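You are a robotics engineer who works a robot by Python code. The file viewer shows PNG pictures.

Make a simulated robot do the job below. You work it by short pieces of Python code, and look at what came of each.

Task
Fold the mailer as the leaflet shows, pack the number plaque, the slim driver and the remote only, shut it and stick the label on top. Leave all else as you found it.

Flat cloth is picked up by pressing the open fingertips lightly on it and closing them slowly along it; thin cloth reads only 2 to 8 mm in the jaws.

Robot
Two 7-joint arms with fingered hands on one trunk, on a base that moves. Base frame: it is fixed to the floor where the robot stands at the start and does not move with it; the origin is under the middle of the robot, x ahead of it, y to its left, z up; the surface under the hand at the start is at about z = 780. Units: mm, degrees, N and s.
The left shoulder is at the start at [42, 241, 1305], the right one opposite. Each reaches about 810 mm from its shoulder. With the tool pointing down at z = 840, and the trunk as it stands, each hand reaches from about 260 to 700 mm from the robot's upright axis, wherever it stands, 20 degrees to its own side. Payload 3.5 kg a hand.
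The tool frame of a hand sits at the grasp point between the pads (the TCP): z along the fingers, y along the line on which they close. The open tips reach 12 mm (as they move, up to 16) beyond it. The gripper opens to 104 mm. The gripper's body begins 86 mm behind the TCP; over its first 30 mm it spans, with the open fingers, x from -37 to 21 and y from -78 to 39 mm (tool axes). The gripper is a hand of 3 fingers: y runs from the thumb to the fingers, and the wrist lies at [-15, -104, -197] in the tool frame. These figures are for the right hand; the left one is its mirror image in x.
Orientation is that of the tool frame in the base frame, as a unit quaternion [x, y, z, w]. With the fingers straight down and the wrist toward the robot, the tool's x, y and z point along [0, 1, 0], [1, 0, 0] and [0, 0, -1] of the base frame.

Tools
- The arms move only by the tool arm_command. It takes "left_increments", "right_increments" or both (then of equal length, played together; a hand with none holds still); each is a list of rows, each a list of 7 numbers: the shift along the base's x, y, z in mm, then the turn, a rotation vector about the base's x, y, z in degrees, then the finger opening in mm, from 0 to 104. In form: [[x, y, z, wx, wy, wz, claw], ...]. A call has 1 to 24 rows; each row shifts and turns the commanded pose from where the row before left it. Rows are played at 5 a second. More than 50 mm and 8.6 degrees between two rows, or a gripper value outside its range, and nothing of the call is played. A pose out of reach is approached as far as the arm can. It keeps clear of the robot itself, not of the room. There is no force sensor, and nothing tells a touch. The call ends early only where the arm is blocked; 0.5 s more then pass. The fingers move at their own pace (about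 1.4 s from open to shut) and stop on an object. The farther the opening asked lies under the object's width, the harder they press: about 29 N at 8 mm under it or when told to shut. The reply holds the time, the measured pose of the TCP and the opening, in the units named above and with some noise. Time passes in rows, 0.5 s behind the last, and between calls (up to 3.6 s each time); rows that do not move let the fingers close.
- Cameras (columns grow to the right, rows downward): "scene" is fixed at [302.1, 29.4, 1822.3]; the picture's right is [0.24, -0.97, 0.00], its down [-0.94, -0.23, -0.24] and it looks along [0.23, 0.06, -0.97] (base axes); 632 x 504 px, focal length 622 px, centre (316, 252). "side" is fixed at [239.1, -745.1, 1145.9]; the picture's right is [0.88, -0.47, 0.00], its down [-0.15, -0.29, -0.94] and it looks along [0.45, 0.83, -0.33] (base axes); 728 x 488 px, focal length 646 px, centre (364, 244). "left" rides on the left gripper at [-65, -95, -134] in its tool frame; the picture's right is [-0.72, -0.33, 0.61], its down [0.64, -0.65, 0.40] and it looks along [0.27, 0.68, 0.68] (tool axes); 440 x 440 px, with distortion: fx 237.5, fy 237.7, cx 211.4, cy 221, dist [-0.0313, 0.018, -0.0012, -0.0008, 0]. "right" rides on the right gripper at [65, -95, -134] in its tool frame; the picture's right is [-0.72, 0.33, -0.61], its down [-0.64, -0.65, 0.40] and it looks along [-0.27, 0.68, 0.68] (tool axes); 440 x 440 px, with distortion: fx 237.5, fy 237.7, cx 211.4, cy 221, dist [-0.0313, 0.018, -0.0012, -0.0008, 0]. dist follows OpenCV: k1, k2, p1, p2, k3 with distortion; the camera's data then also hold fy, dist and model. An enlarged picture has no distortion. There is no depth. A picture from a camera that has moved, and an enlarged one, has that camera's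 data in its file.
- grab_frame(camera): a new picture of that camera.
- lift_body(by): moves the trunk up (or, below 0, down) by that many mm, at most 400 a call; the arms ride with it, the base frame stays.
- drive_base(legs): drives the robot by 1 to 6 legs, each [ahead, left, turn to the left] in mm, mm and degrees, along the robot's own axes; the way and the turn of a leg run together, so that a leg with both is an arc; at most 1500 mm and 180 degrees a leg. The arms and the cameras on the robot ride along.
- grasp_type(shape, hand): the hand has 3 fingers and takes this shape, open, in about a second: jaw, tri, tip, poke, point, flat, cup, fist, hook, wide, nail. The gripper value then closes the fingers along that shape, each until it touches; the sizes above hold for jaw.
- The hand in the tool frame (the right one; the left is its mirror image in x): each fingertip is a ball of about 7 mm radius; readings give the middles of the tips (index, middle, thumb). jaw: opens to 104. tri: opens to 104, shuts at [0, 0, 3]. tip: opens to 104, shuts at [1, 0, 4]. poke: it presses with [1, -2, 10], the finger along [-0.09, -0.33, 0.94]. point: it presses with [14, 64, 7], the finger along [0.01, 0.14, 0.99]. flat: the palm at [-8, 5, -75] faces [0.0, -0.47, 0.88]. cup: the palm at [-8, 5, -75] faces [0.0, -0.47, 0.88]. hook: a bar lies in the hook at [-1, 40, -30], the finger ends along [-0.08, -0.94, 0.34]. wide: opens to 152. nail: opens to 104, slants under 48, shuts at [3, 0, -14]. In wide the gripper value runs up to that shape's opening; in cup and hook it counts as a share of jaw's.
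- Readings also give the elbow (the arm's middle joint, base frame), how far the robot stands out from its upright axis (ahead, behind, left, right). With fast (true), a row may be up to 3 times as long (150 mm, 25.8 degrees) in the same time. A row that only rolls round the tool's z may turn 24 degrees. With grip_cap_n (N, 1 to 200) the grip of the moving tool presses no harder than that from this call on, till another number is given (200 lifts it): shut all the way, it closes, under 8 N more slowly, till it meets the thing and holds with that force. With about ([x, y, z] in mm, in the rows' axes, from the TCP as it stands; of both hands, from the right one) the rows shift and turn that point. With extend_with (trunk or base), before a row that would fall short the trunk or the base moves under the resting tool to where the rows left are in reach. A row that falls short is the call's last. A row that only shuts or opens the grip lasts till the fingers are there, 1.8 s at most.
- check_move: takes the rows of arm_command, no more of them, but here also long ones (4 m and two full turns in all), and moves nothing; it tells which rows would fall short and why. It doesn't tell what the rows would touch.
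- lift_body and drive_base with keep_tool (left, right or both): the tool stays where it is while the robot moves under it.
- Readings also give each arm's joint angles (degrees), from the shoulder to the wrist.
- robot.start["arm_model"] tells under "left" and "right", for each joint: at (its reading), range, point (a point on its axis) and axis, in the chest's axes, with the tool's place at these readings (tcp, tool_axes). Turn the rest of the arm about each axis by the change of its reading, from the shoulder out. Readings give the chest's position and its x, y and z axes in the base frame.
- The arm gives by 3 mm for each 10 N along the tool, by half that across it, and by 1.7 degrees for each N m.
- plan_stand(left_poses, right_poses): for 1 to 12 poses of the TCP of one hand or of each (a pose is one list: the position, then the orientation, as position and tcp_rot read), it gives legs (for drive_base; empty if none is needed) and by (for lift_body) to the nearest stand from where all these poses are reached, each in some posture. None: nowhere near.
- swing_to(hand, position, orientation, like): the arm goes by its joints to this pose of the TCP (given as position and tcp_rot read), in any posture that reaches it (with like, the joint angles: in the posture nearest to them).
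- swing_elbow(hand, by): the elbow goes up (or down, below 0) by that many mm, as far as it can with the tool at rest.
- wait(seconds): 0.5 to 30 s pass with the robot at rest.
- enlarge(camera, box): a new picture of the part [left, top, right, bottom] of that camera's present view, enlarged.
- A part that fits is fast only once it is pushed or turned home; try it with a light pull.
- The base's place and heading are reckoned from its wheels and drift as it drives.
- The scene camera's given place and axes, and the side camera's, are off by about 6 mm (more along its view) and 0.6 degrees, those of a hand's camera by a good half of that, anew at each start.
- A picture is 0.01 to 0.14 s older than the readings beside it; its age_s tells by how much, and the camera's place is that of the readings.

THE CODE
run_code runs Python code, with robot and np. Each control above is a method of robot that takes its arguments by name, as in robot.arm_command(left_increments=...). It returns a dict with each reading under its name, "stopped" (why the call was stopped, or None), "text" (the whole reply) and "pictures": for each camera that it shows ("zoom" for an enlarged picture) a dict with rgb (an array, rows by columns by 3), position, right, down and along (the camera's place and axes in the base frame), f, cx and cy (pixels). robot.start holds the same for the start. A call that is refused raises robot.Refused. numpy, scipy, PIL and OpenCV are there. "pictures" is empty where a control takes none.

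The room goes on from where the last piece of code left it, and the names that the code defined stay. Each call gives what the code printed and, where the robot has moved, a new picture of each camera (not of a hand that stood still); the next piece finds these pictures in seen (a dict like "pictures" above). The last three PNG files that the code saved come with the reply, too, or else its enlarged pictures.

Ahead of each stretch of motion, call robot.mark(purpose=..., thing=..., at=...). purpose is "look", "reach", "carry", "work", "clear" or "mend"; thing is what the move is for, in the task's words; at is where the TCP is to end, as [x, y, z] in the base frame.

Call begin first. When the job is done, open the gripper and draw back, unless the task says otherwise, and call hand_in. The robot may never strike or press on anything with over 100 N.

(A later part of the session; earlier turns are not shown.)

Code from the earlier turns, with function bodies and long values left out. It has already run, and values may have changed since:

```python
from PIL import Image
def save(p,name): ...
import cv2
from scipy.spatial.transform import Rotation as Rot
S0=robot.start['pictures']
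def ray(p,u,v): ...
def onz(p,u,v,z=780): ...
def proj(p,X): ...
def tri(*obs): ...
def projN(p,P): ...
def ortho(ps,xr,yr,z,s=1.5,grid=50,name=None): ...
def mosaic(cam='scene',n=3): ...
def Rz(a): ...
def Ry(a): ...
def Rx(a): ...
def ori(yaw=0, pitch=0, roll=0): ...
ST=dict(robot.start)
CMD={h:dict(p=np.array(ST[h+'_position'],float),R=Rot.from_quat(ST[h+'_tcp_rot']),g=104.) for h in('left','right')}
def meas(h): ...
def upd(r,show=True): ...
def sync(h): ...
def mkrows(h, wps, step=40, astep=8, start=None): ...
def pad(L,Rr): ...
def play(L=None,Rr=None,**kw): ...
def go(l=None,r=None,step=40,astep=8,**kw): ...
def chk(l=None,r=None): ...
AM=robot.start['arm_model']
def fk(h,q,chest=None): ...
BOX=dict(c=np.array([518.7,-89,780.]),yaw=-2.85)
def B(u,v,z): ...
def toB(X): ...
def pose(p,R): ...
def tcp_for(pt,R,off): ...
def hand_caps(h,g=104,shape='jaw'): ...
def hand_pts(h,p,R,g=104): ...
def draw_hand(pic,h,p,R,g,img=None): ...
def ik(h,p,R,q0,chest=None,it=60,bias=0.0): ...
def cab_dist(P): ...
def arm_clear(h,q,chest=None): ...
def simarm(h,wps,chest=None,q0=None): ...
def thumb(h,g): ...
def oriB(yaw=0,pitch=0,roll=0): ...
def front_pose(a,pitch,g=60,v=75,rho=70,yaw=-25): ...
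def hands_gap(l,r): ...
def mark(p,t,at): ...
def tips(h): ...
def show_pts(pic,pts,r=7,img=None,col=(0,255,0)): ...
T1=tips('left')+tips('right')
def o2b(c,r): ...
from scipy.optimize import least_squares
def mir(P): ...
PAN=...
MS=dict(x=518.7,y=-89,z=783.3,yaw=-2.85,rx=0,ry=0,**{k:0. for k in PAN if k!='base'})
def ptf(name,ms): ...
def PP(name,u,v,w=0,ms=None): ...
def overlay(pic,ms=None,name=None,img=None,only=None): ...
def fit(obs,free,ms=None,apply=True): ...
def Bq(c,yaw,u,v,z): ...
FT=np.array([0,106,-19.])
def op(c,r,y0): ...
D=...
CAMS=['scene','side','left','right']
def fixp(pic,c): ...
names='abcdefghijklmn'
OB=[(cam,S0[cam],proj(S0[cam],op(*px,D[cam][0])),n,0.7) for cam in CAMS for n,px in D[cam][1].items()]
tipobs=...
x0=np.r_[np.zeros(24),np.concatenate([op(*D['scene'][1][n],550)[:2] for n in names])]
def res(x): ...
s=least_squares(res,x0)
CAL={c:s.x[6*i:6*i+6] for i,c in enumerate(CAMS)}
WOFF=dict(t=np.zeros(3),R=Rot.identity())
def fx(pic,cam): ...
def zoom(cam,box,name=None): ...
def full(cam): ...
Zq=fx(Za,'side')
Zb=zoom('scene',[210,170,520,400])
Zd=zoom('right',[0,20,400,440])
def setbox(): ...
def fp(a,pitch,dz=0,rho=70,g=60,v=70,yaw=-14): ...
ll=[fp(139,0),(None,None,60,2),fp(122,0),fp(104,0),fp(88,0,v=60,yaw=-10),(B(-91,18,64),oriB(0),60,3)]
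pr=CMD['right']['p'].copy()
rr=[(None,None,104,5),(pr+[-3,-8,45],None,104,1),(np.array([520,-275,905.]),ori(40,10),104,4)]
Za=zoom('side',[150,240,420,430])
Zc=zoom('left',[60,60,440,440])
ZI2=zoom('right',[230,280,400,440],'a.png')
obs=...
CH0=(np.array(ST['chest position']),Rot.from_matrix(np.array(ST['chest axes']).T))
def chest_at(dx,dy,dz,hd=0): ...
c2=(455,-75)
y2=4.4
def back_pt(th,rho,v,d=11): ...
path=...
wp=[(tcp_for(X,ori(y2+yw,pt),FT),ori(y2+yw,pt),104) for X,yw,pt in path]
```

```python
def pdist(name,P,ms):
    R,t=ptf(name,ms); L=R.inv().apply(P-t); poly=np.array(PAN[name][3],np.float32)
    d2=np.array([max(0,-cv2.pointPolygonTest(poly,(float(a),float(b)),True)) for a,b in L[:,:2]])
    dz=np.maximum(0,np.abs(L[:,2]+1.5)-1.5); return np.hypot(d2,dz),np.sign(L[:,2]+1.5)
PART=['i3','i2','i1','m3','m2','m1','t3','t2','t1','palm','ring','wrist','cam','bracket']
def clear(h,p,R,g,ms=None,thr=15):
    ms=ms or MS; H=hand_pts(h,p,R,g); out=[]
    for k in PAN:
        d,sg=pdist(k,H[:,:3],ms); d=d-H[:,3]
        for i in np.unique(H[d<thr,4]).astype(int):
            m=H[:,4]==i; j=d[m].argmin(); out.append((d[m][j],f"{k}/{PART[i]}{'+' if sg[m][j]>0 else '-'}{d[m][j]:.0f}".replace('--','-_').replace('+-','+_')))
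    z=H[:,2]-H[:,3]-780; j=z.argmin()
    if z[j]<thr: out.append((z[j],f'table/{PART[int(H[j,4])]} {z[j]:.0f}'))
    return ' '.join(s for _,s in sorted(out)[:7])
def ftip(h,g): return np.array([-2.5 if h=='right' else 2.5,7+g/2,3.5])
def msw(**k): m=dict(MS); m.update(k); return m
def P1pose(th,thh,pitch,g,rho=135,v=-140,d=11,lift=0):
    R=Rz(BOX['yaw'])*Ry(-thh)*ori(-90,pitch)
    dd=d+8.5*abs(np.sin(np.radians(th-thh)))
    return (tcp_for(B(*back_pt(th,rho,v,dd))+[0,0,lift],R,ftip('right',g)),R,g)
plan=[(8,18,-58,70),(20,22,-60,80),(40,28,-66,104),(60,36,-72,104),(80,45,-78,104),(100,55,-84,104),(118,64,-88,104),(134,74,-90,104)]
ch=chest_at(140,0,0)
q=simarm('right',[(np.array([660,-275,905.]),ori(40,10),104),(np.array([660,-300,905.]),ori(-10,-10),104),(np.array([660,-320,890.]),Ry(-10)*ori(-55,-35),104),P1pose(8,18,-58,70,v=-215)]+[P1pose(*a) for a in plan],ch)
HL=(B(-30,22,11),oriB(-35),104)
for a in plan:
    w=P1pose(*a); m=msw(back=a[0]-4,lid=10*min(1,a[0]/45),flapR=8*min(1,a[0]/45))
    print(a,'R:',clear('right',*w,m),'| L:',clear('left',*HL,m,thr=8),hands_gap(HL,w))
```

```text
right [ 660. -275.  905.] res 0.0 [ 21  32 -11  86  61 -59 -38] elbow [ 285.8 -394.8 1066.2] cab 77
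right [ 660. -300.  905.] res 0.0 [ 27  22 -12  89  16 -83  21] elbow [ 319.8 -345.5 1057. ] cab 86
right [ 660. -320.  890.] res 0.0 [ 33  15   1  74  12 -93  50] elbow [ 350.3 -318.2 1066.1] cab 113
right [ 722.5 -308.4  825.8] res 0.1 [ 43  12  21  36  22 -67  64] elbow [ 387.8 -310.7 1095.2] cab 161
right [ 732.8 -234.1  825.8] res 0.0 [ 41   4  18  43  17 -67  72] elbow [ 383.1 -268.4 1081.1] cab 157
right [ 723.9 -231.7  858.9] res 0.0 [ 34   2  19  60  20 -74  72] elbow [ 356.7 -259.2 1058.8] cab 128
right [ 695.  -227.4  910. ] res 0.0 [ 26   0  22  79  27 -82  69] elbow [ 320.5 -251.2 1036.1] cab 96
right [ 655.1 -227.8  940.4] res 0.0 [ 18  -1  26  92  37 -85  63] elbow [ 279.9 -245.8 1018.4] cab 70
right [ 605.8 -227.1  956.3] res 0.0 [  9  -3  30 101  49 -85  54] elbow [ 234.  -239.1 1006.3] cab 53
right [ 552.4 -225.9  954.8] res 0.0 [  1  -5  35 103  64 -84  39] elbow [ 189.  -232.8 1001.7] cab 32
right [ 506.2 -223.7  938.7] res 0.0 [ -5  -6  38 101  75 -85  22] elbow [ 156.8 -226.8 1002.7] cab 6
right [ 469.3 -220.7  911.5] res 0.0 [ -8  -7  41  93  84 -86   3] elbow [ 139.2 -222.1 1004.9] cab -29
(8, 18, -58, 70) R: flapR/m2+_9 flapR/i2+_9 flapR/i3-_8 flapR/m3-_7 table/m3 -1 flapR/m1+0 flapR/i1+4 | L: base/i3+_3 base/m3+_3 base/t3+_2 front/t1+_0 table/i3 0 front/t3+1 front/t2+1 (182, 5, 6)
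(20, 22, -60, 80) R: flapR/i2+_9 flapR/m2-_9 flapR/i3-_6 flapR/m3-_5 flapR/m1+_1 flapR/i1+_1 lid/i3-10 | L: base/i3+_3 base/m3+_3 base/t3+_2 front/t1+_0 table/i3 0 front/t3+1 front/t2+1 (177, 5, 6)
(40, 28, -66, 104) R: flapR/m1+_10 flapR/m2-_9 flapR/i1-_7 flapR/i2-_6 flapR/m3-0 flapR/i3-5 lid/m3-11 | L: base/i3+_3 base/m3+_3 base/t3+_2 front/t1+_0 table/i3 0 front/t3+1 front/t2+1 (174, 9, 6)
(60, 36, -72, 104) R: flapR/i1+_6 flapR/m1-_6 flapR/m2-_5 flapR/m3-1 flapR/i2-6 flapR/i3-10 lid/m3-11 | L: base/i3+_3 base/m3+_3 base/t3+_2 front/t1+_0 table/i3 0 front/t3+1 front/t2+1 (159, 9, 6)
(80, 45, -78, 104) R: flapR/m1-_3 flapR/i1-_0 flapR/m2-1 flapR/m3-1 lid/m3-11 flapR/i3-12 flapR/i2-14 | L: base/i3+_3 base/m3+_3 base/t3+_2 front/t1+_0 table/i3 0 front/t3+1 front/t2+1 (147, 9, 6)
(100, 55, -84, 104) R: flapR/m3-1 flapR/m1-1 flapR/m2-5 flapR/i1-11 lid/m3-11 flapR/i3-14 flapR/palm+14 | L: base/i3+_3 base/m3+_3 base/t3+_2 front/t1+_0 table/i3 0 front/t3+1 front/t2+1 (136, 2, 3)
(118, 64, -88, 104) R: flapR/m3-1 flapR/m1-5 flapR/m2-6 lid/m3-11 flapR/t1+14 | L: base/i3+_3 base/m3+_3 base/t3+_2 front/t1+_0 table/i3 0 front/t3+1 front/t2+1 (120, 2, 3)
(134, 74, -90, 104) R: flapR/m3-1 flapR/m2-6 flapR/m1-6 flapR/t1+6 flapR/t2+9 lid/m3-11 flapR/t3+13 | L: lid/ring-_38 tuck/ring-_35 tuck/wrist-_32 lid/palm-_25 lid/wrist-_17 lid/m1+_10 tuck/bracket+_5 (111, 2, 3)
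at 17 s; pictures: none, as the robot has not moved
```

```python
def swing(h,q,dz,chest=None):
    q=np.array(q,float); p,R,pts=fk(h,q,chest); z0=pts[3][2]
    for k in range(200):
        p0,R_0,pt=fk(h,q,chest); e=z0+dz-pt[3][2]
        if abs(e)<1.5: break
        J=np.zeros((6,7)); ge=np.zeros(7)
        for i in range(7):
            dq=q.copy();dq[i]+=0.1;p1,R1,p2=fk(h,dq,chest);J[:,i]=np.r_[p1-p0,(R1*R_0.inv()).as_rotvec()*200]/0.1; ge[i]=(p2[3][2]-pt[3][2])/.1
        n=np.linalg.svd(J)[2][-1]; s=ge@n
        q=q+n*np.sign(s*e)*min(2,abs(e)/max(abs(s),.2)); q,_=ik(h,p,R,q,chest)
    return q
plan=[(8,18,-60,70),(20,22,-68,80),(40,28,-76,104),(60,36,-82,104),(80,45,-88,104),(100,55,-92,104),(116,63,-94,104),(134,74,-95,104)]
pre=[(np.array([660,-275,905.]),ori(40,10),104),(np.array([660,-300,905.]),ori(-10,-10),104),(np.array([660,-320,890.]),Ry(-10)*ori(-55,-35),104),P1pose(8,18,-60,70,v=-215)]
W=[P1pose(*a,v=-146) for a in plan]
q=simarm('right',pre+W[:4],ch)
q=swing('right',q,80,ch); print(np.round(q))
simarm('right',W[3:],ch,q)
for a,w in zip(plan,W):
    m=msw(back=a[0]-4,lid=10*min(1,a[0]/45),flapR=10*min(1,a[0]/45))
    print(a,'R:',clear('right',*w,m),'| L:',clear('left',*HL,m,thr=8)[:60])
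```

```text
right [ 660. -275.  905.] res 0.0 [ 21  32 -11  86  61 -59 -38] elbow [ 285.8 -394.8 1066.2] cab 77
right [ 660. -300.  905.] res 0.0 [ 27  22 -12  89  16 -83  21] elbow [ 319.8 -345.5 1057. ] cab 86
right [ 660. -320.  890.] res 0.0 [ 33  15   1  74  12 -93  50] elbow [ 350.3 -318.2 1066.1] cab 113
right [ 722.1 -309.7  826.5] res 0.2 [ 45  13  22  32  24 -67  61] elbow [ 392.2 -316.6 1101.8] cab 168
right [ 731.6 -241.3  826.5] res 0.0 [ 41   5  19  41  20 -67  69] elbow [ 386.1 -276.2 1085. ] cab 159
right [ 721.4 -243.6  861.1] res 0.0 [ 37   5  23  51  28 -74  63] elbow [ 367.6 -279.  1069.5] cab 136
right [ 691.5 -242.9  912.5] res 0.2 [ 30   4  27  69  37 -85  60] elbow [ 335. -273. 1046.] cab 101
right [ 651.9 -243.7  941.8] res 0.0 [ 22   2  32  81  46 -90  55] elbow [ 299.8 -265.4 1027.2] cab 72
[  51.  -18.   81.   81.   -1. -104.   20.]
right [ 651.9 -243.7  941.8] res 0.1 [  51  -18   81   81   -1 -104   20] elbow [ 401.3 -176.5 1107.1] cab 211
right [ 603.2 -243.2  956.7] res 7.9 [  44  -18   81   89   12 -113   14] elbow [ 377.  -172.7 1084. ] cab 172
right [ 550.6 -240.1  954.7] res 0.5 [  24  -15   65   93   43 -113   20] elbow [ 297.2 -185.5 1030.3] cab 93
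right [ 509.9 -236.5  941. ] res 0.3 [  17  -15   65   93   53 -113   12] elbow [ 262.6 -185.2 1018.1] cab 54
right [ 468.3 -231.8  911.4] res 0.0 [  12  -15   68   88   61 -113   -5] elbow [ 234.8 -186.5 1011.3] cab 13
(8, 18, -60, 70) R: flapR/i2+_9 flapR/m2-_9 flapR/i3-_8 flapR/m3-_6 table/m3 -1 flapR/i1+2 flapR/m1+2 | L: base/i3+_3 base/m3+_3 base/t3+_2 front/t1+_0 table/i3 0 fron
(20, 22, -68, 80) R: flapR/i1+_9 flapR/i2-_9 flapR/m2-_7 flapR/i3-_3 flapR/m3-_3 flapR/m1+_0 | L: base/i3+_3 base/m3+_3 base/t3+_2 front/t1+_0 table/i3 0 fron
(40, 28, -76, 104) R: flapR/i1-_3 flapR/m2-1 flapR/m1-1 flapR/m3-2 flapR/i2-5 flapR/i3-6 | L: base/i3+_3 base/m3+_3 base/t3+_2 front/t1+_0 table/i3 0 fron
(60, 36, -82, 104) R: flapR/m3-3 flapR/m1-7 flapR/i1-7 flapR/m2-7 flapR/i3-11 | L: base/i3+_3 base/m3+_3 base/t3+_2 front/t1+_0 table/i3 0 fron
(80, 45, -88, 104) R: flapR/m3-3 flapR/m2-10 flapR/m1-11 flapR/i3-14 | L: base/i3+_3 base/m3+_3 base/t3+_2 front/t1+_0 table/i3 0 fron
(100, 55, -92, 104) R: flapR/m3-3 flapR/m2-10 flapR/m1-13 | L: base/i3+_3 base/m3+_3 base/t3+_2 front/t1+_0 table/i3 0 fron
(116, 63, -94, 104) R: flapR/m3-3 flapR/m2-10 flapR/m1-13 flapR/t2+13 | L: base/i3+_3 base/m3+_3 base/t3+_2 front/t1+_0 table/i3 0 fron
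(134, 74, -95, 104) R: flapR/m3-3 flapR/t2+5 flapR/m2-9 flapR/t3+9 flapR/t1+13 flapR/m1-13 | L: lid/ring-_38 tuck/ring-_35 tuck/wrist-_32 lid/palm-_25 lid/w
at 17 s; pictures: none, as the robot has not moved
```

```python
def swivel(h,pts):
    s,e,w=pts[1],pts[3],pts[5]; a=(w-s)/np.linalg.norm(w-s)
    d=np.array([0,0,-1.]); d=d-a*(d@a); d/=np.linalg.norm(d); o=np.cross(a,d)*(1 if h=='left' else -1)
    return np.degrees(np.arctan2((e-s)@o,(e-s)@d))
def iks(h,p,R,sw,q0,chest=None):
    rng=np.array(AM[h]['range'])
    def f(q):
        p0,R_0,pts=fk(h,q,chest); return np.r_[p-p0,(R*R_0.inv()).as_rotvec()*200,(swivel(h,pts)-sw)*0.3]
    s=least_squares(f,np.clip(q0,rng[:,0]+1.1,rng[:,1]-1.1),bounds=(rng[:,0]+1,rng[:,1]-1),max_nfev=60)
    return s.x,np.linalg.norm(s.fun[:6])
for h in('left','right'): print(h,swivel(h,fk(h,ST[h+'_joint angles'])[2]))
for sw in(20,40,60):
    q=np.array([40,20,0,40,30,-67,60.])
    for w in W:
        q,e=iks('right',w[0],w[1],sw,q,ch); c,el=arm_clear('right',q,ch); print(sw,'%.1f'%e,np.round(q).astype(int),el,'cab %.0f'%c)
```

```text
left 30.789905717732367
right 39.24455143345113
20 0.0 [ 41  15  -8  41  43 -61  79] [ 379.4 -312.9 1088. ] cab 150
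20 0.0 [ 35  17  -4  51  51 -66  74] [ 355.  -328.9 1073.3] cab 121
20 0.0 [ 25  19   3  69  59 -72  72] [ 312.  -342.2 1051.4] cab 77
20 0.0 [ 16  19  10  81  67 -73  66] [ 266.9 -344.5 1033.5] cab 41
20 0.0 [  6  17  17  89  76 -74  54] [ 221.6 -337.2 1020.4] cab 23
20 0.0 [ -2  13  23  93  84 -75  38] [ 177.5 -319.  1011.9] cab 12
20 0.0 [ -7   9  27  93  89 -78  24] [ 149.2 -299.6 1009. ] cab -3
20 0.0 [-11   4  31  88  94 -82   2] [ 131.  -277.3 1007.9] cab -31
40 0.0 [ 43  21 -28  41  59 -56  84] [ 381.1 -336.2 1098.8] cab 157
40 0.0 [ 37  26 -23  51  67 -58  79] [ 355.  -360.2 1087.9] cab 131
40 0.0 [ 26  30 -14  69  73 -61  77] [ 308.7 -386.3 1072.2] cab 91
40 0.0 [ 15  32  -6  81  80 -60  70] [ 259.9 -396.8 1057.6] cab 62
40 0.0 [  4  30   3  89  89 -60  56] [ 210.5 -394.4 1045.4] cab 46
40 0.0 [ -6  26  10  93  97 -60  38] [ 162.2 -378.9 1035.7] cab 28
40 0.0 [-12  22  14  93 102 -63  22] [ 130.7 -359.5 1030.4] cab 7
40 0.0 [-16  16  17  88 109 -68  -1] [ 109.7 -333.3 1025. ] cab -30
60 0.0 [ 47  26 -49  41  75 -49  88] [ 387.6 -354.7 1115.4] cab 173
60 0.0 [ 42  32 -43  51  83 -49  82] [ 362.  -385.6 1110.4] cab 152
60 0.0 [ 32  40 -34  69  88 -49  80] [ 315.8 -422.6 1104. ] cab 122
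60 0.0 [ 19  44 -24  81  94 -46  71] [ 266.2 -441.  1094.5] cab 99
60 0.0 [  5  44 -13  89 104 -45  54] [ 215.4 -444.6 1083.6] cab 78
60 0.0 [ -7  40  -4  93 113 -46  33] [ 165.5 -434.2 1072.2] cab 50
60 0.0 [-15  36   1  93 119 -49  16] [ 132.1 -417.  1063.2] cab 22
60 0.0 [-19  29   3  88 127 -55  -8] [ 107.9 -389.8 1051.2] cab -20
at 17 s; pictures: none, as the robot has not moved
```

```python
plan=[(8,18,-60,70),(20,22,-68,80),(40,28,-77,104),(60,35,-87,104),(80,43,-97,104),(100,51,-106,104),(116,58,-112,104),(134,66,-117,104)]
W=[P1pose(*a,v=-146) for a in plan]
for sw in(10,30,50):
    q=np.array([40,20,0,40,30,-67,60.])
    for w in W:
        q,e=iks('right',w[0],w[1],sw,q,ch); c,el=arm_clear('right',q,ch); print(sw,'%.1f'%e,np.round(q).astype(int),el,fk('right',q,ch)[2][5],'cab %.0f'%c)
for a,w in zip(plan,W):
    m=msw(back=a[0]-4,lid=10*min(1,a[0]/45),flapR=10*min(1,a[0]/45))
    print(a,'R:',clear('right',*w,m))
```

```text
10 0.0 [ 40  11   1  41  35 -64  76] [ 380.5 -300.4 1085.1] [ 643.3 -348.8 1001.6] cab 150
10 0.0 [ 35  13   5  51  44 -69  71] [ 357.6 -312.2 1069.5] [ 624.5 -375.3 1013.8] cab 121
10 0.0 [ 26  14  11  68  53 -77  68] [ 319.  -320.3 1047.3] [ 587.1 -399.8 1034.6] cab 79
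10 0.0 [ 20  15  18  74  65 -82  58] [ 288.3 -324.8 1034.3] [ 548.5 -427.9 1027.7] cab 51
10 0.0 [ 15  14  24  76  76 -88  46] [ 262. -324. 1025.] [ 511.  -450.2 1005.4] cab 32
10 0.0 [ 11  13  29  73  84 -95  32] [ 243.9 -320.6 1019.4] [ 479.3 -464.9  973.3] cab 24
10 0.0 [  10   12   31   69   87 -102   20] [ 235.4 -317.8 1016.8] [ 457.3 -471.3  942.1] cab 15
10 0.0 [   9   12   34   61   87 -108    4] [ 233.1 -317.1 1016.2] [ 435.8 -474.1  903.9] cab 8
30 0.0 [ 41  18 -18  41  51 -59  82] [ 379.6 -325.  1092.6] [ 643.3 -348.8 1001.6] cab 152
30 0.0 [ 36  22 -13  51  59 -62  77] [ 354.1 -345.1 1079.5] [ 624.5 -375.3 1013.8] cab 124
30 0.0 [ 26  25  -5  68  68 -67  74] [ 310.6 -365.3 1061.2] [ 587.1 -399.8 1034.6] cab 83
30 0.0 [ 18  26   2  74  80 -70  62] [ 274.7 -373.5 1049.3] [ 548.5 -427.9 1027.7] cab 58
30 0.0 [ 11  25   9  76  92 -75  47] [ 244.3 -372.8 1039.7] [ 511.  -450.2 1005.4] cab 43
30 0.0 [  7  24  14  73 100 -83  32] [ 223.9 -366.8 1032.7] [ 479.3 -464.9  973.3] cab 29
30 0.0 [  5  22  16  69 103 -90  18] [ 215.2 -360.4 1028.6] [ 457.3 -471.3  942.1] cab 20
30 0.0 [  5  20  17  61 103 -97   3] [ 214.3 -353.8 1025.7] [ 435.8 -474.1  903.9] cab 5
50 0.0 [ 45  24 -38  41  67 -53  86] [ 383.7 -346.2 1106.5] [ 643.3 -348.8 1001.6] cab 164
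50 0.0 [ 39  29 -33  51  75 -54  81] [ 357.7 -373.9 1098.4] [ 624.5 -375.3 1013.8] cab 140
50 0.0 [ 29  35 -24  68  83 -55  77] [ 312.2 -405.3 1087.3] [ 587.1 -399.8 1034.6] cab 106
50 0.0 [ 19  38 -15  74  95 -57  63] [ 273.2 -418.1 1077.5] [ 548.5 -427.9 1027.7] cab 84
50 0.0 [ 11  37  -7  76 108 -62  45] [ 239.9 -419.  1067.2] [ 511.  -450.2 1005.4] cab 66
50 0.0 [  6  35  -2  73 116 -71  28] [ 217.7 -412.  1057.8] [ 479.3 -464.9  973.3] cab 48
50 0.0 [  3  33   0  69 120 -79  14] [ 208.4 -403.1 1050.6] [ 457.3 -471.3  942.1] cab 30
50 0.0 [  3  30   1  61 120 -87  -1] [ 207.6 -391.5 1043.4] [ 435.8 -474.1  903.9] cab 13
(8, 18, -60, 70) R: flapR/i2+_9 flapR/m2-_9 flapR/i3-_8 flapR/m3-_6 table/m3 -1 flapR/i1+2 flapR/m1+2
(20, 22, -68, 80) R: flapR/i1+_9 flapR/i2-_9 flapR/m2-_7 flapR/i3-_3 flapR/m3-_3 flapR/m1+_0
(40, 28, -77, 104) R: flapR/i1-_3 flapR/m3-2 flapR/m2-2 flapR/m1-2 flapR/i2-6 flapR/i3-6
(60, 35, -87, 104) R: flapR/m3-3 flapR/m2-10 flapR/m1-10 flapR/i3-11 flapR/i1-12
(80, 43, -97, 104) R: flapR/m3-3 flapR/m2-12 flapR/i3-14
(100, 51, -106, 104) R: flapR/m3-3 flapR/m2-12
(116, 58, -112, 104) R: flapR/m3-3 flapR/t3+6 flapR/t2+6 flapR/m2-11
(134, 66, -117, 104) R: flapR/m3-3 flapR/t3-4 flapR/m2-8 flapR/t2-12
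at 17 s; pictures: none, as the robot has not moved
```

```python
mark('reach','mailer: lid flap, to raise the back wall',CMD['right']['p']+[150,0,0])
r=robot.drive_base(legs=[[150,0,0]],keep_tool='left'); upd(r); print(r['text'])
```

```text
left t 20.1 [445.7 -56.  845.3] err [-1.2 -0.   1.3] rot [-0.2 -0.2 -0.2] g 58.9 q [ 17   5 -74 103 -20 -87  66]
right t 20.1 [ 670.2 -275.5  904. ] err [150.2  -0.5  -1. ] rot [-0.1  0.2 -0.2] g 103.8 q [ 21  32 -11  86  61 -59 -38]
t: 20.1
left_position: [445.7, -56.0, 845.3]
left_tcp_rot: [0.749, 0.662, 0.0, 0.002]
left_gripper_width: 58.9
left_shape: jaw
left_fingertips: [[-6.8, 36.8, 4.0], [11.3, 38.2, 3.0], [0.2, -36.5, 3.7]]
left_joint angles: [16.8, 5.3, -73.6, 103.3, -19.8, -87.0, 66.3]
left_elbow: [266.5, 239.8, 1013.5]
right_position: [670.2, -275.5, 904.0]
right_tcp_rot: [0.423, 0.902, 0.077, 0.036]
right_gripper_width: 103.8
right_shape: jaw
right_fingertips: [[6.1, 57.2, 2.9], [-10.6, 58.7, 3.4], [0.4, -60.0, 1.9]]
right_joint angles: [21.1, 31.9, -11.4, 85.8, 61.1, -58.8, -38.2]
right_elbow: [296.7, -398.2, 1068.1]
trunk travel left (down, up): [-401.0, 353.0]
robot x, y, heading: [152.6, -1.9, 0.0]
stands out: [589.0, 240.0, 304.0, 463.0]
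chest position: [171.2, -0.6, 1305.9]
chest axes: [[0.9981, 0.0004, -0.0616], [-0.0004, 1.0, 0.0], [0.0616, 0.0, 0.9981]]
at 20 s; pictures: scene, right, side
```

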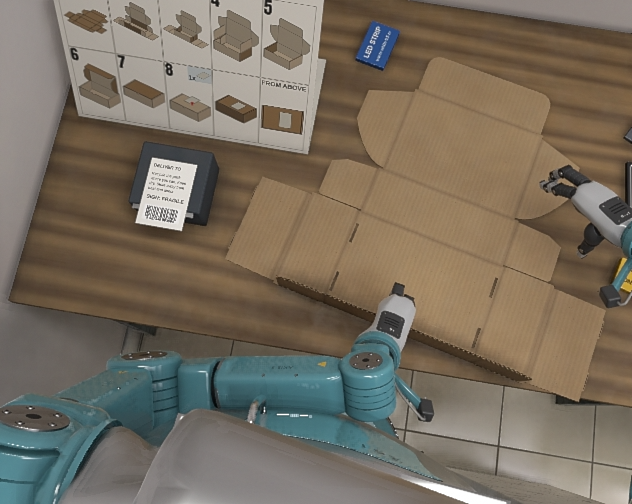

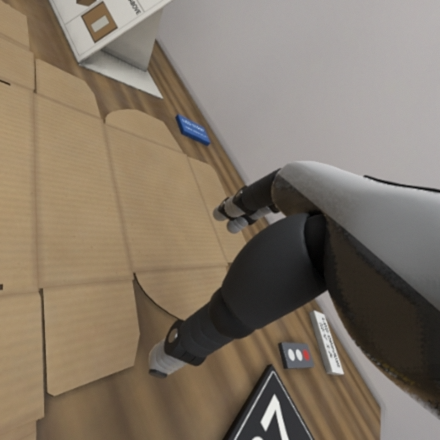

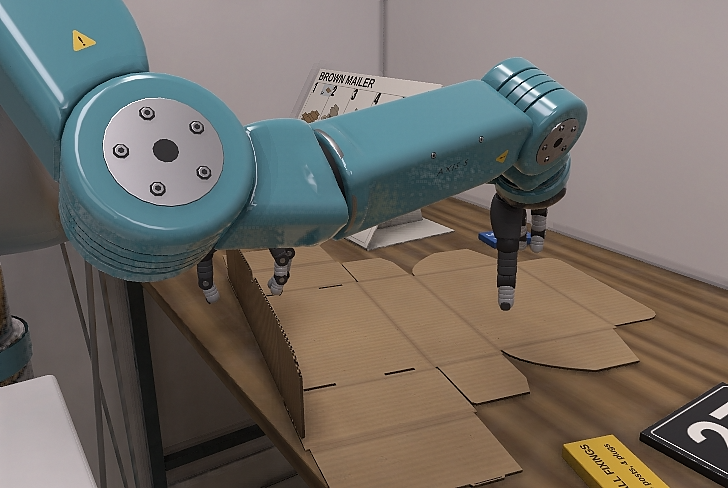

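```python
CMD['right']['p']=CMD['right']['p']+[150,0,0]
ZI3=zoom('right',[260,290,390,420],'a.png')
FI3=full('right')
ortho([FI3,ZI3],(650,1200),(-750,-250),790,1.6,name='b.png')
overlay(FI3,name='c.png')
def rel(h,p,R):  # waypoint that brings the MEASURED pose there
    return p,R
lp=B(-89.5,18,64)
LL=[(lp+[0,0,110]+Rz(BOX['yaw']).apply([8,0,0]),oriB(0,-6),0)]
pre=[(np.array([680,-305,905.]),ori(-15,-12),90),(np.array([695,-330,890.]),Ry(-10)*ori(-60,-38),70),(P1pose(8,18,-60,70,v=-235)[0]+[0,0,35],)+P1pose(8,18,-60,70,v=-235)[1:]]
chk(l=LL,r=pre+[P1pose(8,18,-60,70,v=-225)]+W)
for w in pre: print(clear('right',*w,msw(ry=12,z=783+90)),'|',clear('right',*w))
```

```text
every row is in reach
left fingertips at the last pose, as now bent (base frame): [[492.0, -68.0, 947.0], [495.0, -51.0, 948.0], [420.0, -51.0, 956.0]]
right fingertips at the last pose, as now bent (base frame): [[528.0, -232.0, 900.0], [521.0, -230.0, 885.0], [423.0, -273.0, 938.0]]
 | 
 | 
 |
at 20 s; pictures: scene, side, a.png, b.png, c.png
```

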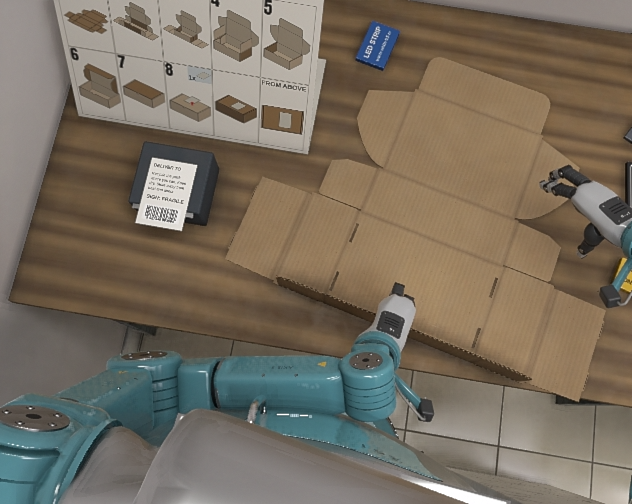

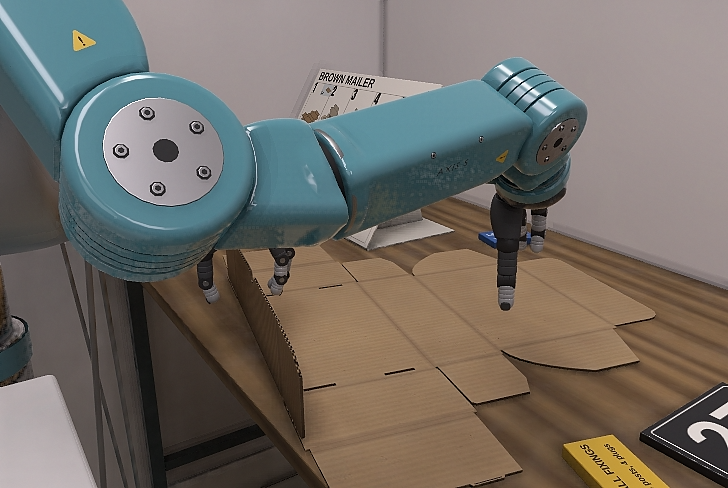

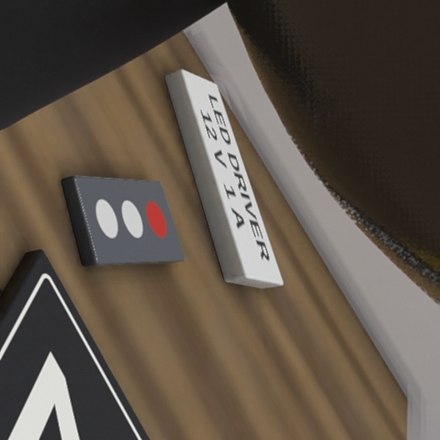

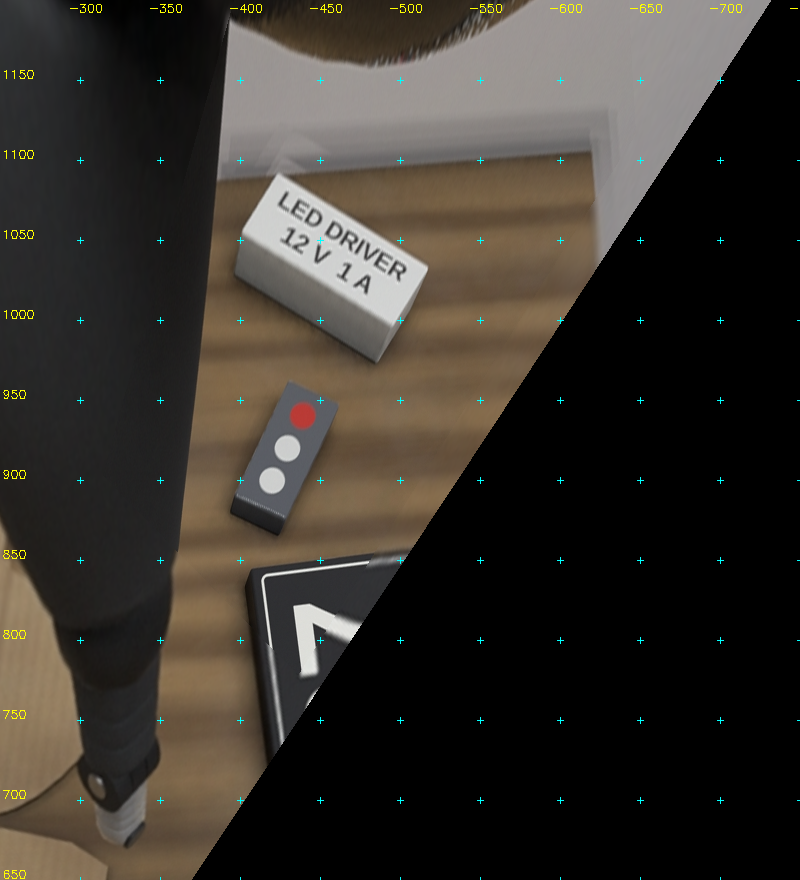

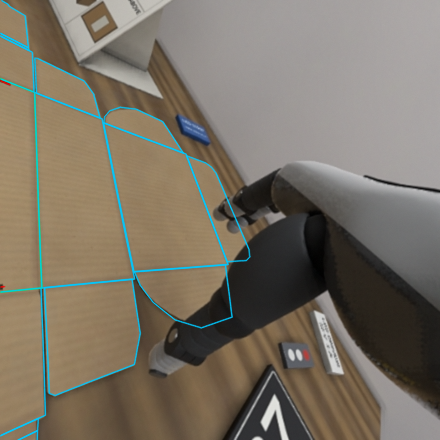

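```python
mark('work','mailer: tip the blank up to get under the lid',LL[0][0])
go(l=[(lp+[1,0,0],oriB(0),30,1),(None,None,0,5),(LL[0][0],LL[0][1],0,8)],r=pre)
print(ST['left_fingertips'],ST['right_fingertips'],tips('right'))
```

```text
left t 24.7 [457.6 -56.  955.4] err [-1.2  0.2  1.4] rot [-0.2 -0.5 -0.3] g 0.2 q [  24   -2  -65  116   -9 -108   54]
right t 24.7 [ 718.8 -328.7  861. ] err [-0.6  0.8 -0.5] rot [ 0.5  0.2 -0.1] g 69.4 q [ 39  13  22  49  25 -78  65]
[[-6.7, 2.3, 4.3], [9.9, 1.7, 2.6], [1.9, -0.8, 1.1]] [[5.6, 41.7, 4.3], [-11.1, 43.0, 3.8], [-0.4, -43.2, 3.3]] [array([ 733.3, -347.7,  826.1]), array([ 717.7, -346.6,  820.2]), array([ 711. , -303.2,  895.1])]
at 25 s; pictures: scene, right, left, side
```

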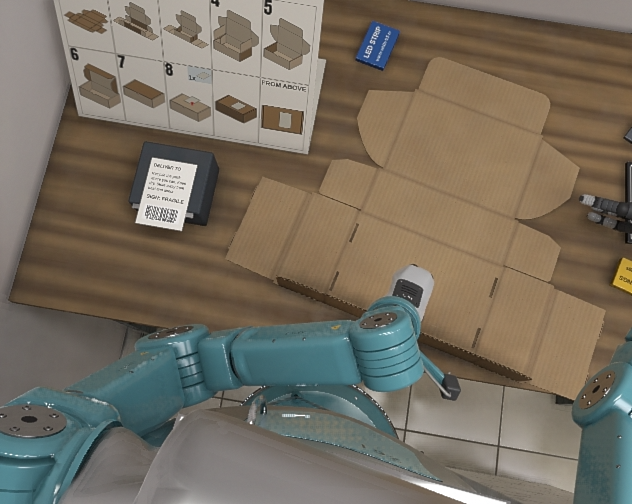

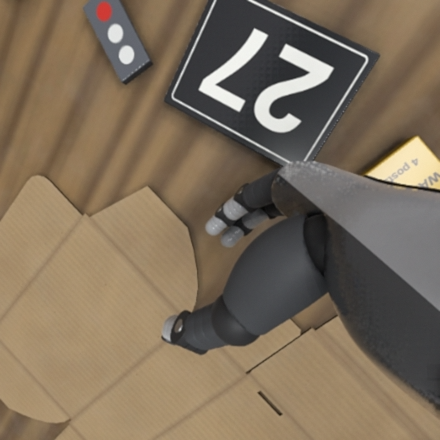

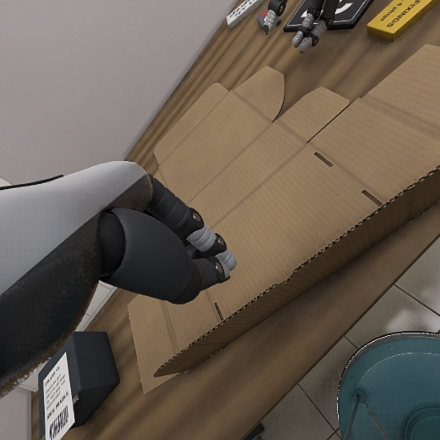

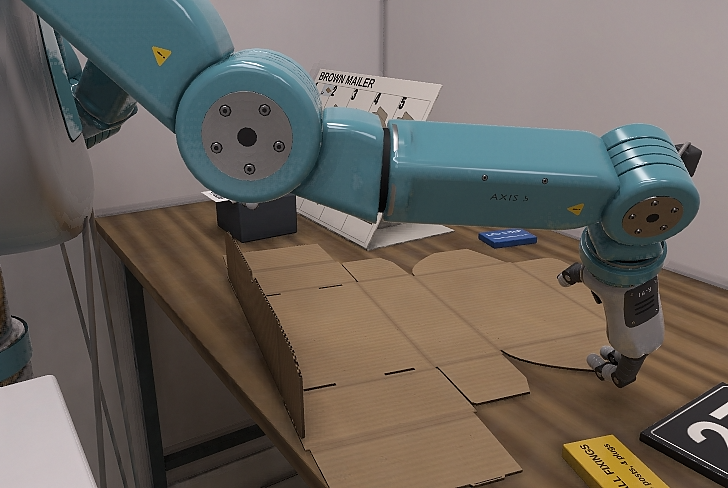

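```python
Zn=zoom('side',[150,240,420,430]); overlay(Zn,name='a.png')
d=np.abs(Zn['rgb'].astype(int)-Za['rgb'].astype(int)).sum(2); Image.fromarray(np.clip(d*3,0,255).astype(np.uint8)).save('b.png')
Zc=zoom('left',[120,170,340,390]); Image.fromarray(show_pts(Zc,tips('left'),img=overlay(Zc))).save('c.png')
L=mkrows('left',[(lp+[1,0,0],oriB(0),30,1),(None,None,0,5),(LL[0][0],LL[0][1],0,8)],start=dict(p=lp,R=oriB(0),g=60)); print(np.array(L))
```

```text
[[ 1.   0.   0.   0.   0.   0.  30. ]
 [ 0.   0.   0.   0.   0.   0.   0. ]
 [ 0.   0.   0.   0.   0.   0.   0. ]
 [ 0.   0.   0.   0.   0.   0.   0. ]
 [ 0.   0.   0.   0.   0.   0.   0. ]
 [ 0.   0.   0.   0.   0.   0.   0. ]
 [ 0.9 -0.1 13.8  0.1  0.7  0.   0. ]
 [ 0.9 -0.1 13.8  0.1  0.7  0.   0. ]
 [ 0.9 -0.1 13.8  0.1  0.7  0.   0. ]
 [ 0.9 -0.1 13.8  0.1  0.7  0.   0. ]
 [ 0.9 -0.1 13.8  0.1  0.7  0.   0. ]
 [ 0.9 -0.1 13.8  0.1  0.7  0.   0. ]
 [ 0.9 -0.1 13.8  0.1  0.7  0.   0. ]
 [ 0.9 -0.1 13.8  0.1  0.7  0.   0. ]]
at 25 s; pictures: a.png, b.png, c.png
```

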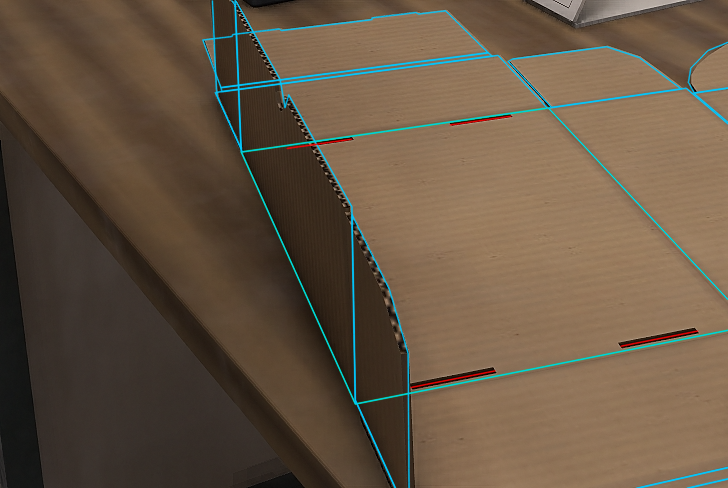

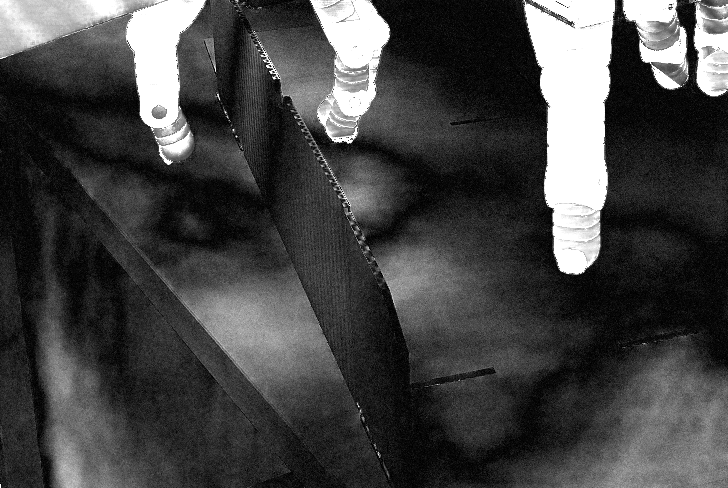

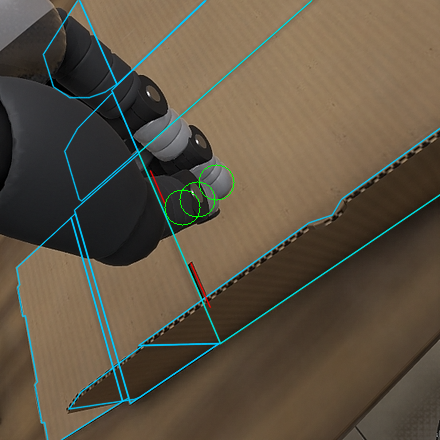

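```python
lp=B(-88.5,24,52)
mark('mend','mailer: pinch the front wall again',lp)
go(l=[(lp+[3,0,75],oriB(0),44,4),(lp,oriB(0),44,4)])
print(ST['left_fingertips'])
go(l=[(None,None,0,1)])
print(ST['left_fingertips'])
Zc=zoom('left',[120,170,340,390]); Image.fromarray(show_pts(Zc,tips('left'),img=overlay(Zc))).save('c.png')
Zn=zoom('side',[190,230,330,330],'a.png')
```

```text
left t 25.6 [456.9 -54.2 939. ] err [  4.2  -4.9 107. ] rot [ 0.2  3.6 -0.2] g 37.0 q [  22    1  -67  116  -11 -104   56]
right t 25.6 [ 718.5 -329.2  860.7] err [-0.9  0.3 -0.8] rot [0.2 0.3 0. ] g 69.4 q [ 39  13  22  49  25 -78  65]
[[-6.1, 29.3, 3.6], [11.6, 28.7, 3.3], [0.1, -28.7, 3.1]]
left t 27.6 [456.9 -54.2 939.1] err [  4.2  -4.9 107.1] rot [ 0.2  3.6 -0.2] g 0.0 q [  22    1  -67  116  -11 -104   56]
right t 27.6 [ 718.5 -329.1  860.8] err [-0.9  0.4 -0.7] rot [0.2 0.3 0. ] g 69.4 q [ 39  13  22  49  25 -78  65]
[[-7.4, 3.6, 5.5], [11.6, 4.0, 2.5], [0.4, -6.9, 2.7]]
at 28 s; pictures: scene, left, side, c.png, a.png
```

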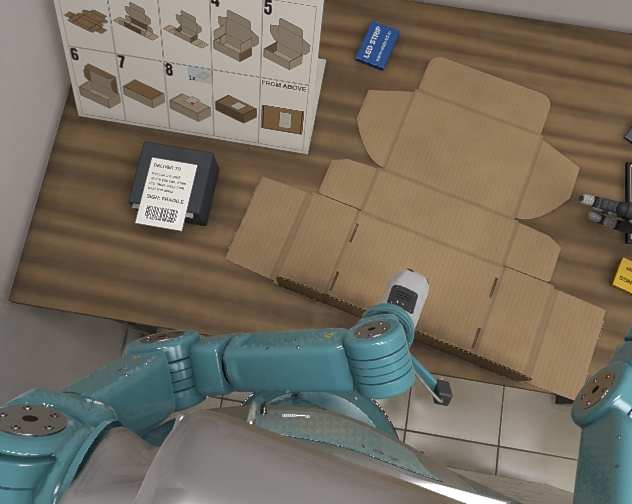

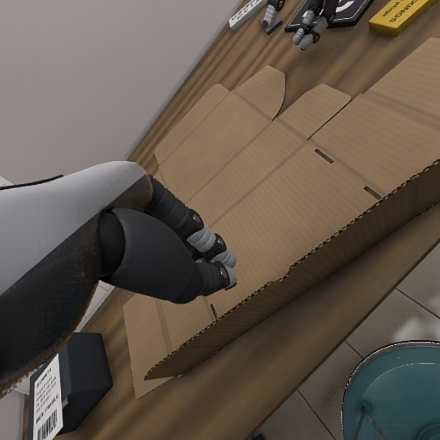

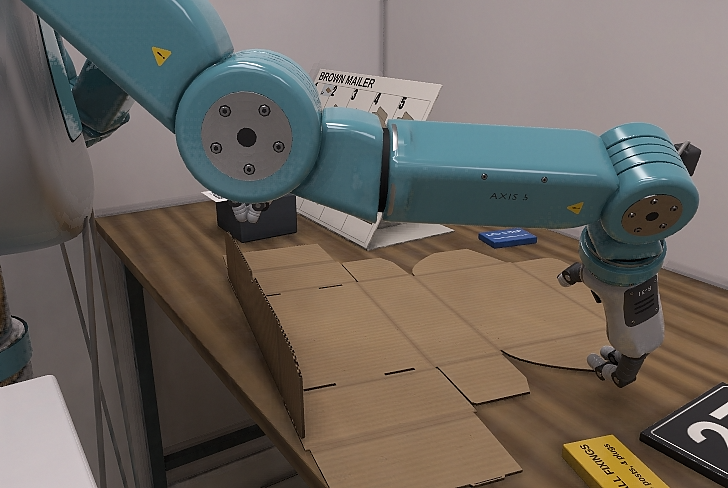

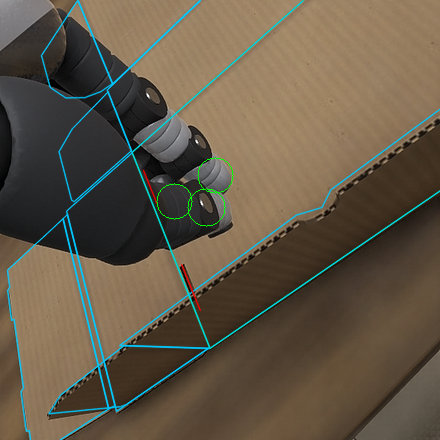

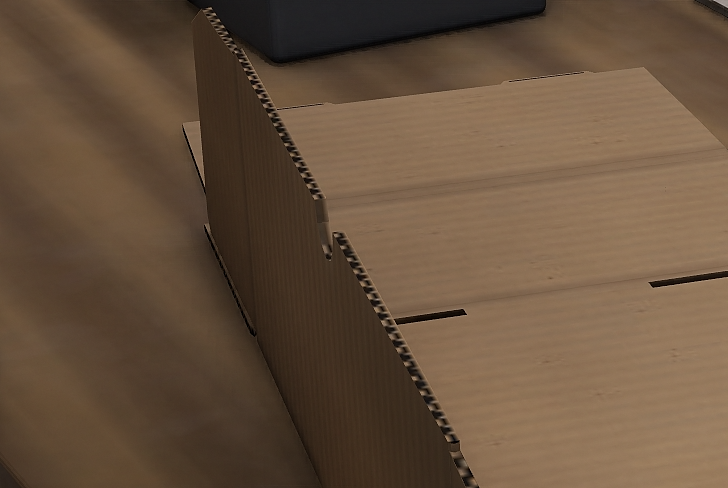

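```python
sync('left')
chk(l=[(lp+[3,0,75],oriB(0),44),(lp,oriB(0),44)])
chk(l=[(lp+[6,0,75],oriB(0,-8),44),(lp,oriB(0,-8),44)])
chk(l=[(B(-88.5,60,127),oriB(0,-8),44),(B(-88.5,60,52),oriB(0,-6),44)])
class Short(Exception): pass
def play(L=None,Rr=None,check=True,tol=12,**kw):
    L,Rr,n=pad(L,Rr)
    for i in range(0,n,24):
        a={}
        if L: a['left_increments']=L[i:i+24]
        if Rr: a['right_increments']=Rr[i:i+24]
        if check:
            t=robot.check_move(**a)['text']
            if not t.startswith('every row is in reach'): raise Short(t)
        r=robot.arm_command(**a,**kw)
        for h in('left','right'):
            for row in a.get(h+'_increments',[]):
                CMD[h]['p']=CMD[h]['p']+np.array(row[:3]); CMD[h]['R']=Rot.from_rotvec(np.radians(row[3:6]))*CMD[h]['R']; CMD[h]['g']=row[6]
        upd(r,show=False)
        extra=[x for x in r['text'].split('\n') if x.split(':')[0] not in r]
        if extra: print('REPLY:',extra)
        bad=[h for h in('left','right') if np.linalg.norm(meas(h)[0]-CMD[h]['p'])>tol]
        if i+24>=n or bad or r.get('stopped'): upd(r)
        if bad or r.get('stopped'): raise Short(str(bad)+r['text'][:400])
    return r
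```

```text
left hand would fall short: row 1 (row 1: the arm would meet the robot's body; short by 31.0 mm and 3.0 degrees; another posture of the arm reaches the last pose; with extend_with the robot looks for a place from which the rows are in reach)
left fingertips at the last pose, as now bent (base frame): [[455.0, -56.0, 827.0], [457.0, -38.0, 829.0], [445.0, -48.0, 829.0]]
every row is in reach
left fingertips at the last pose, as now bent (base frame): [[454.0, -56.0, 826.0], [457.0, -38.0, 828.0], [444.0, -48.0, 830.0]]
every row is in reach
left fingertips at the last pose, as now bent (base frame): [[459.0, -21.0, 827.0], [462.0, -3.0, 829.0], [449.0, -12.0, 830.0]]
at 28 s; pictures: scene, side
```

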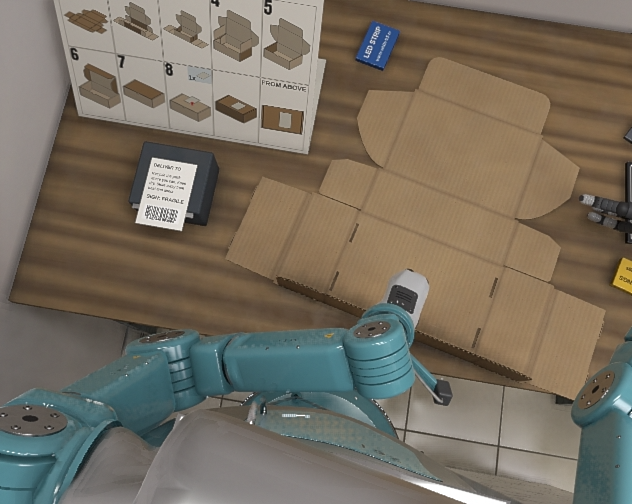

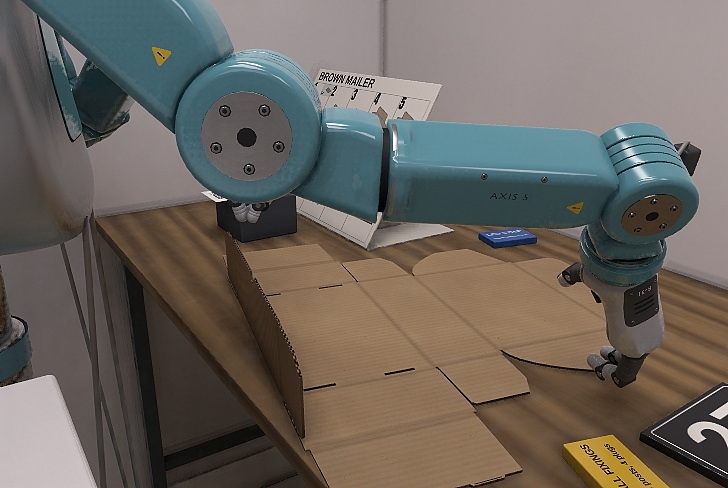

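```python
CMD['left']['g']=0
lp=B(-89,26,54)
go(l=[(B(-84,26,125),oriB(0,-9),46,4),(lp,oriB(0,-5),46,3)])
print(ST['left_fingertips'])
go(l=[(None,None,0,1)])
print(ST['left_fingertips'])
Zc=zoom('left',[120,170,340,390]); Image.fromarray(show_pts(Zc,tips('left'),img=overlay(Zc))).save('c.png')
Zn=zoom('side',[190,230,330,330],'a.png')
```

```text
left t 29.6 [450.4 -46.9 833.8] err [-2.1  0.4 -0.2] rot [ 0.3  0.2 -0. ] g 44.1 q [ 17   5 -69 101 -14 -86  61]
right t 29.6 [ 718.6 -329.1  860.8] err [-0.8  0.4 -0.7] rot [0.2 0.3 0. ] g 69.4 q [ 39  13  22  49  25 -78  65]
[[-6.4, 29.6, 4.4], [11.0, 30.3, 3.9], [1.0, -31.2, 3.1]]
left t 32.0 [450.2 -47.3 833.4] err [-2.3 -0.  -0.6] rot [ 0.4  0.1 -0.1] g 0.1 q [ 17   5 -69 101 -14 -86  61]
right t 32.0 [ 718.5 -329.2  860.7] err [-0.9  0.3 -0.8] rot [0.2 0.3 0. ] g 69.4 q [ 39  13  22  49  25 -78  65]
[[-5.5, 4.0, 3.2], [14.4, 4.0, 2.1], [1.3, -7.2, 1.6]]
at 32 s; pictures: scene, left, side, c.png, a.png
```

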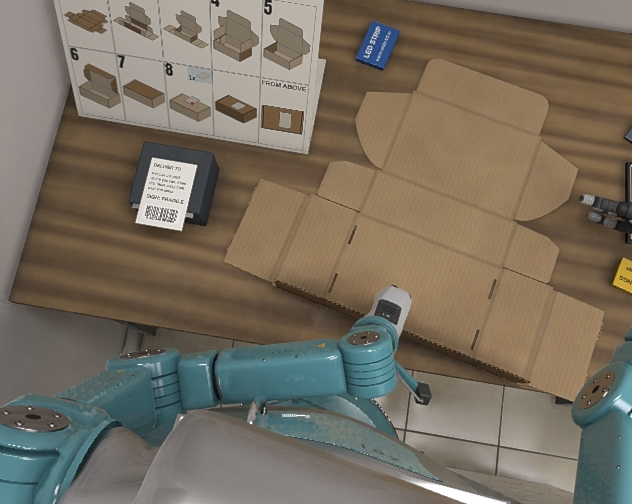

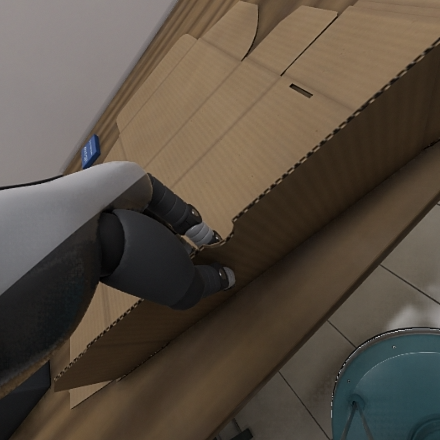

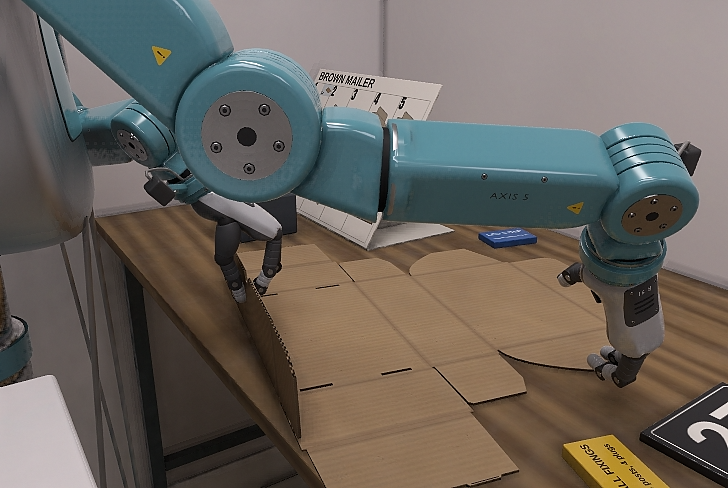

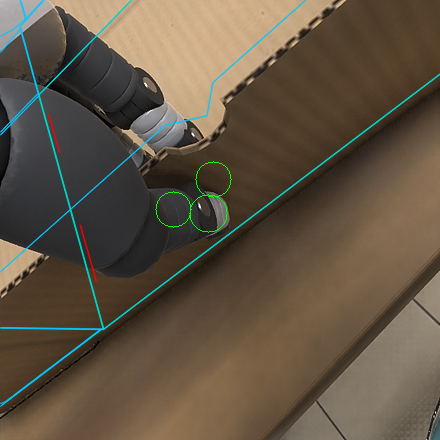

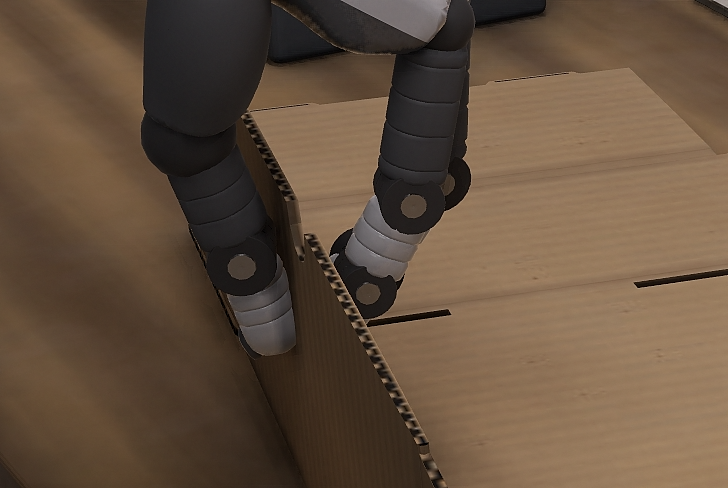

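```python
lq=lp+[0,0,108]+Rz(BOX['yaw']).apply([14,0,0])
mark('work','mailer: tip the blank up to get under the lid',lq)
go(l=[(lq,oriB(0,-10),0,7)])
print(ST['left_fingertips'])
Zn=zoom('side',[400,200,700,420],'a.png')
```

```text
left t 33.8 [464.1 -48.1 941.9] err [-2.3  1.1 -0.1] rot [0.1 0.1 0.1] g 0.1 q [  24   -1  -61  113   -4 -108   53]
right t 33.8 [ 718.5 -329.2  860.7] err [-0.9  0.3 -0.8] rot [0.2 0.3 0. ] g 69.4 q [ 39  13  22  49  25 -78  65]
[[-6.0, 4.8, 3.5], [11.9, 4.8, 3.6], [0.1, -7.1, 2.5]]
at 34 s; pictures: scene, left, side, a.png
```

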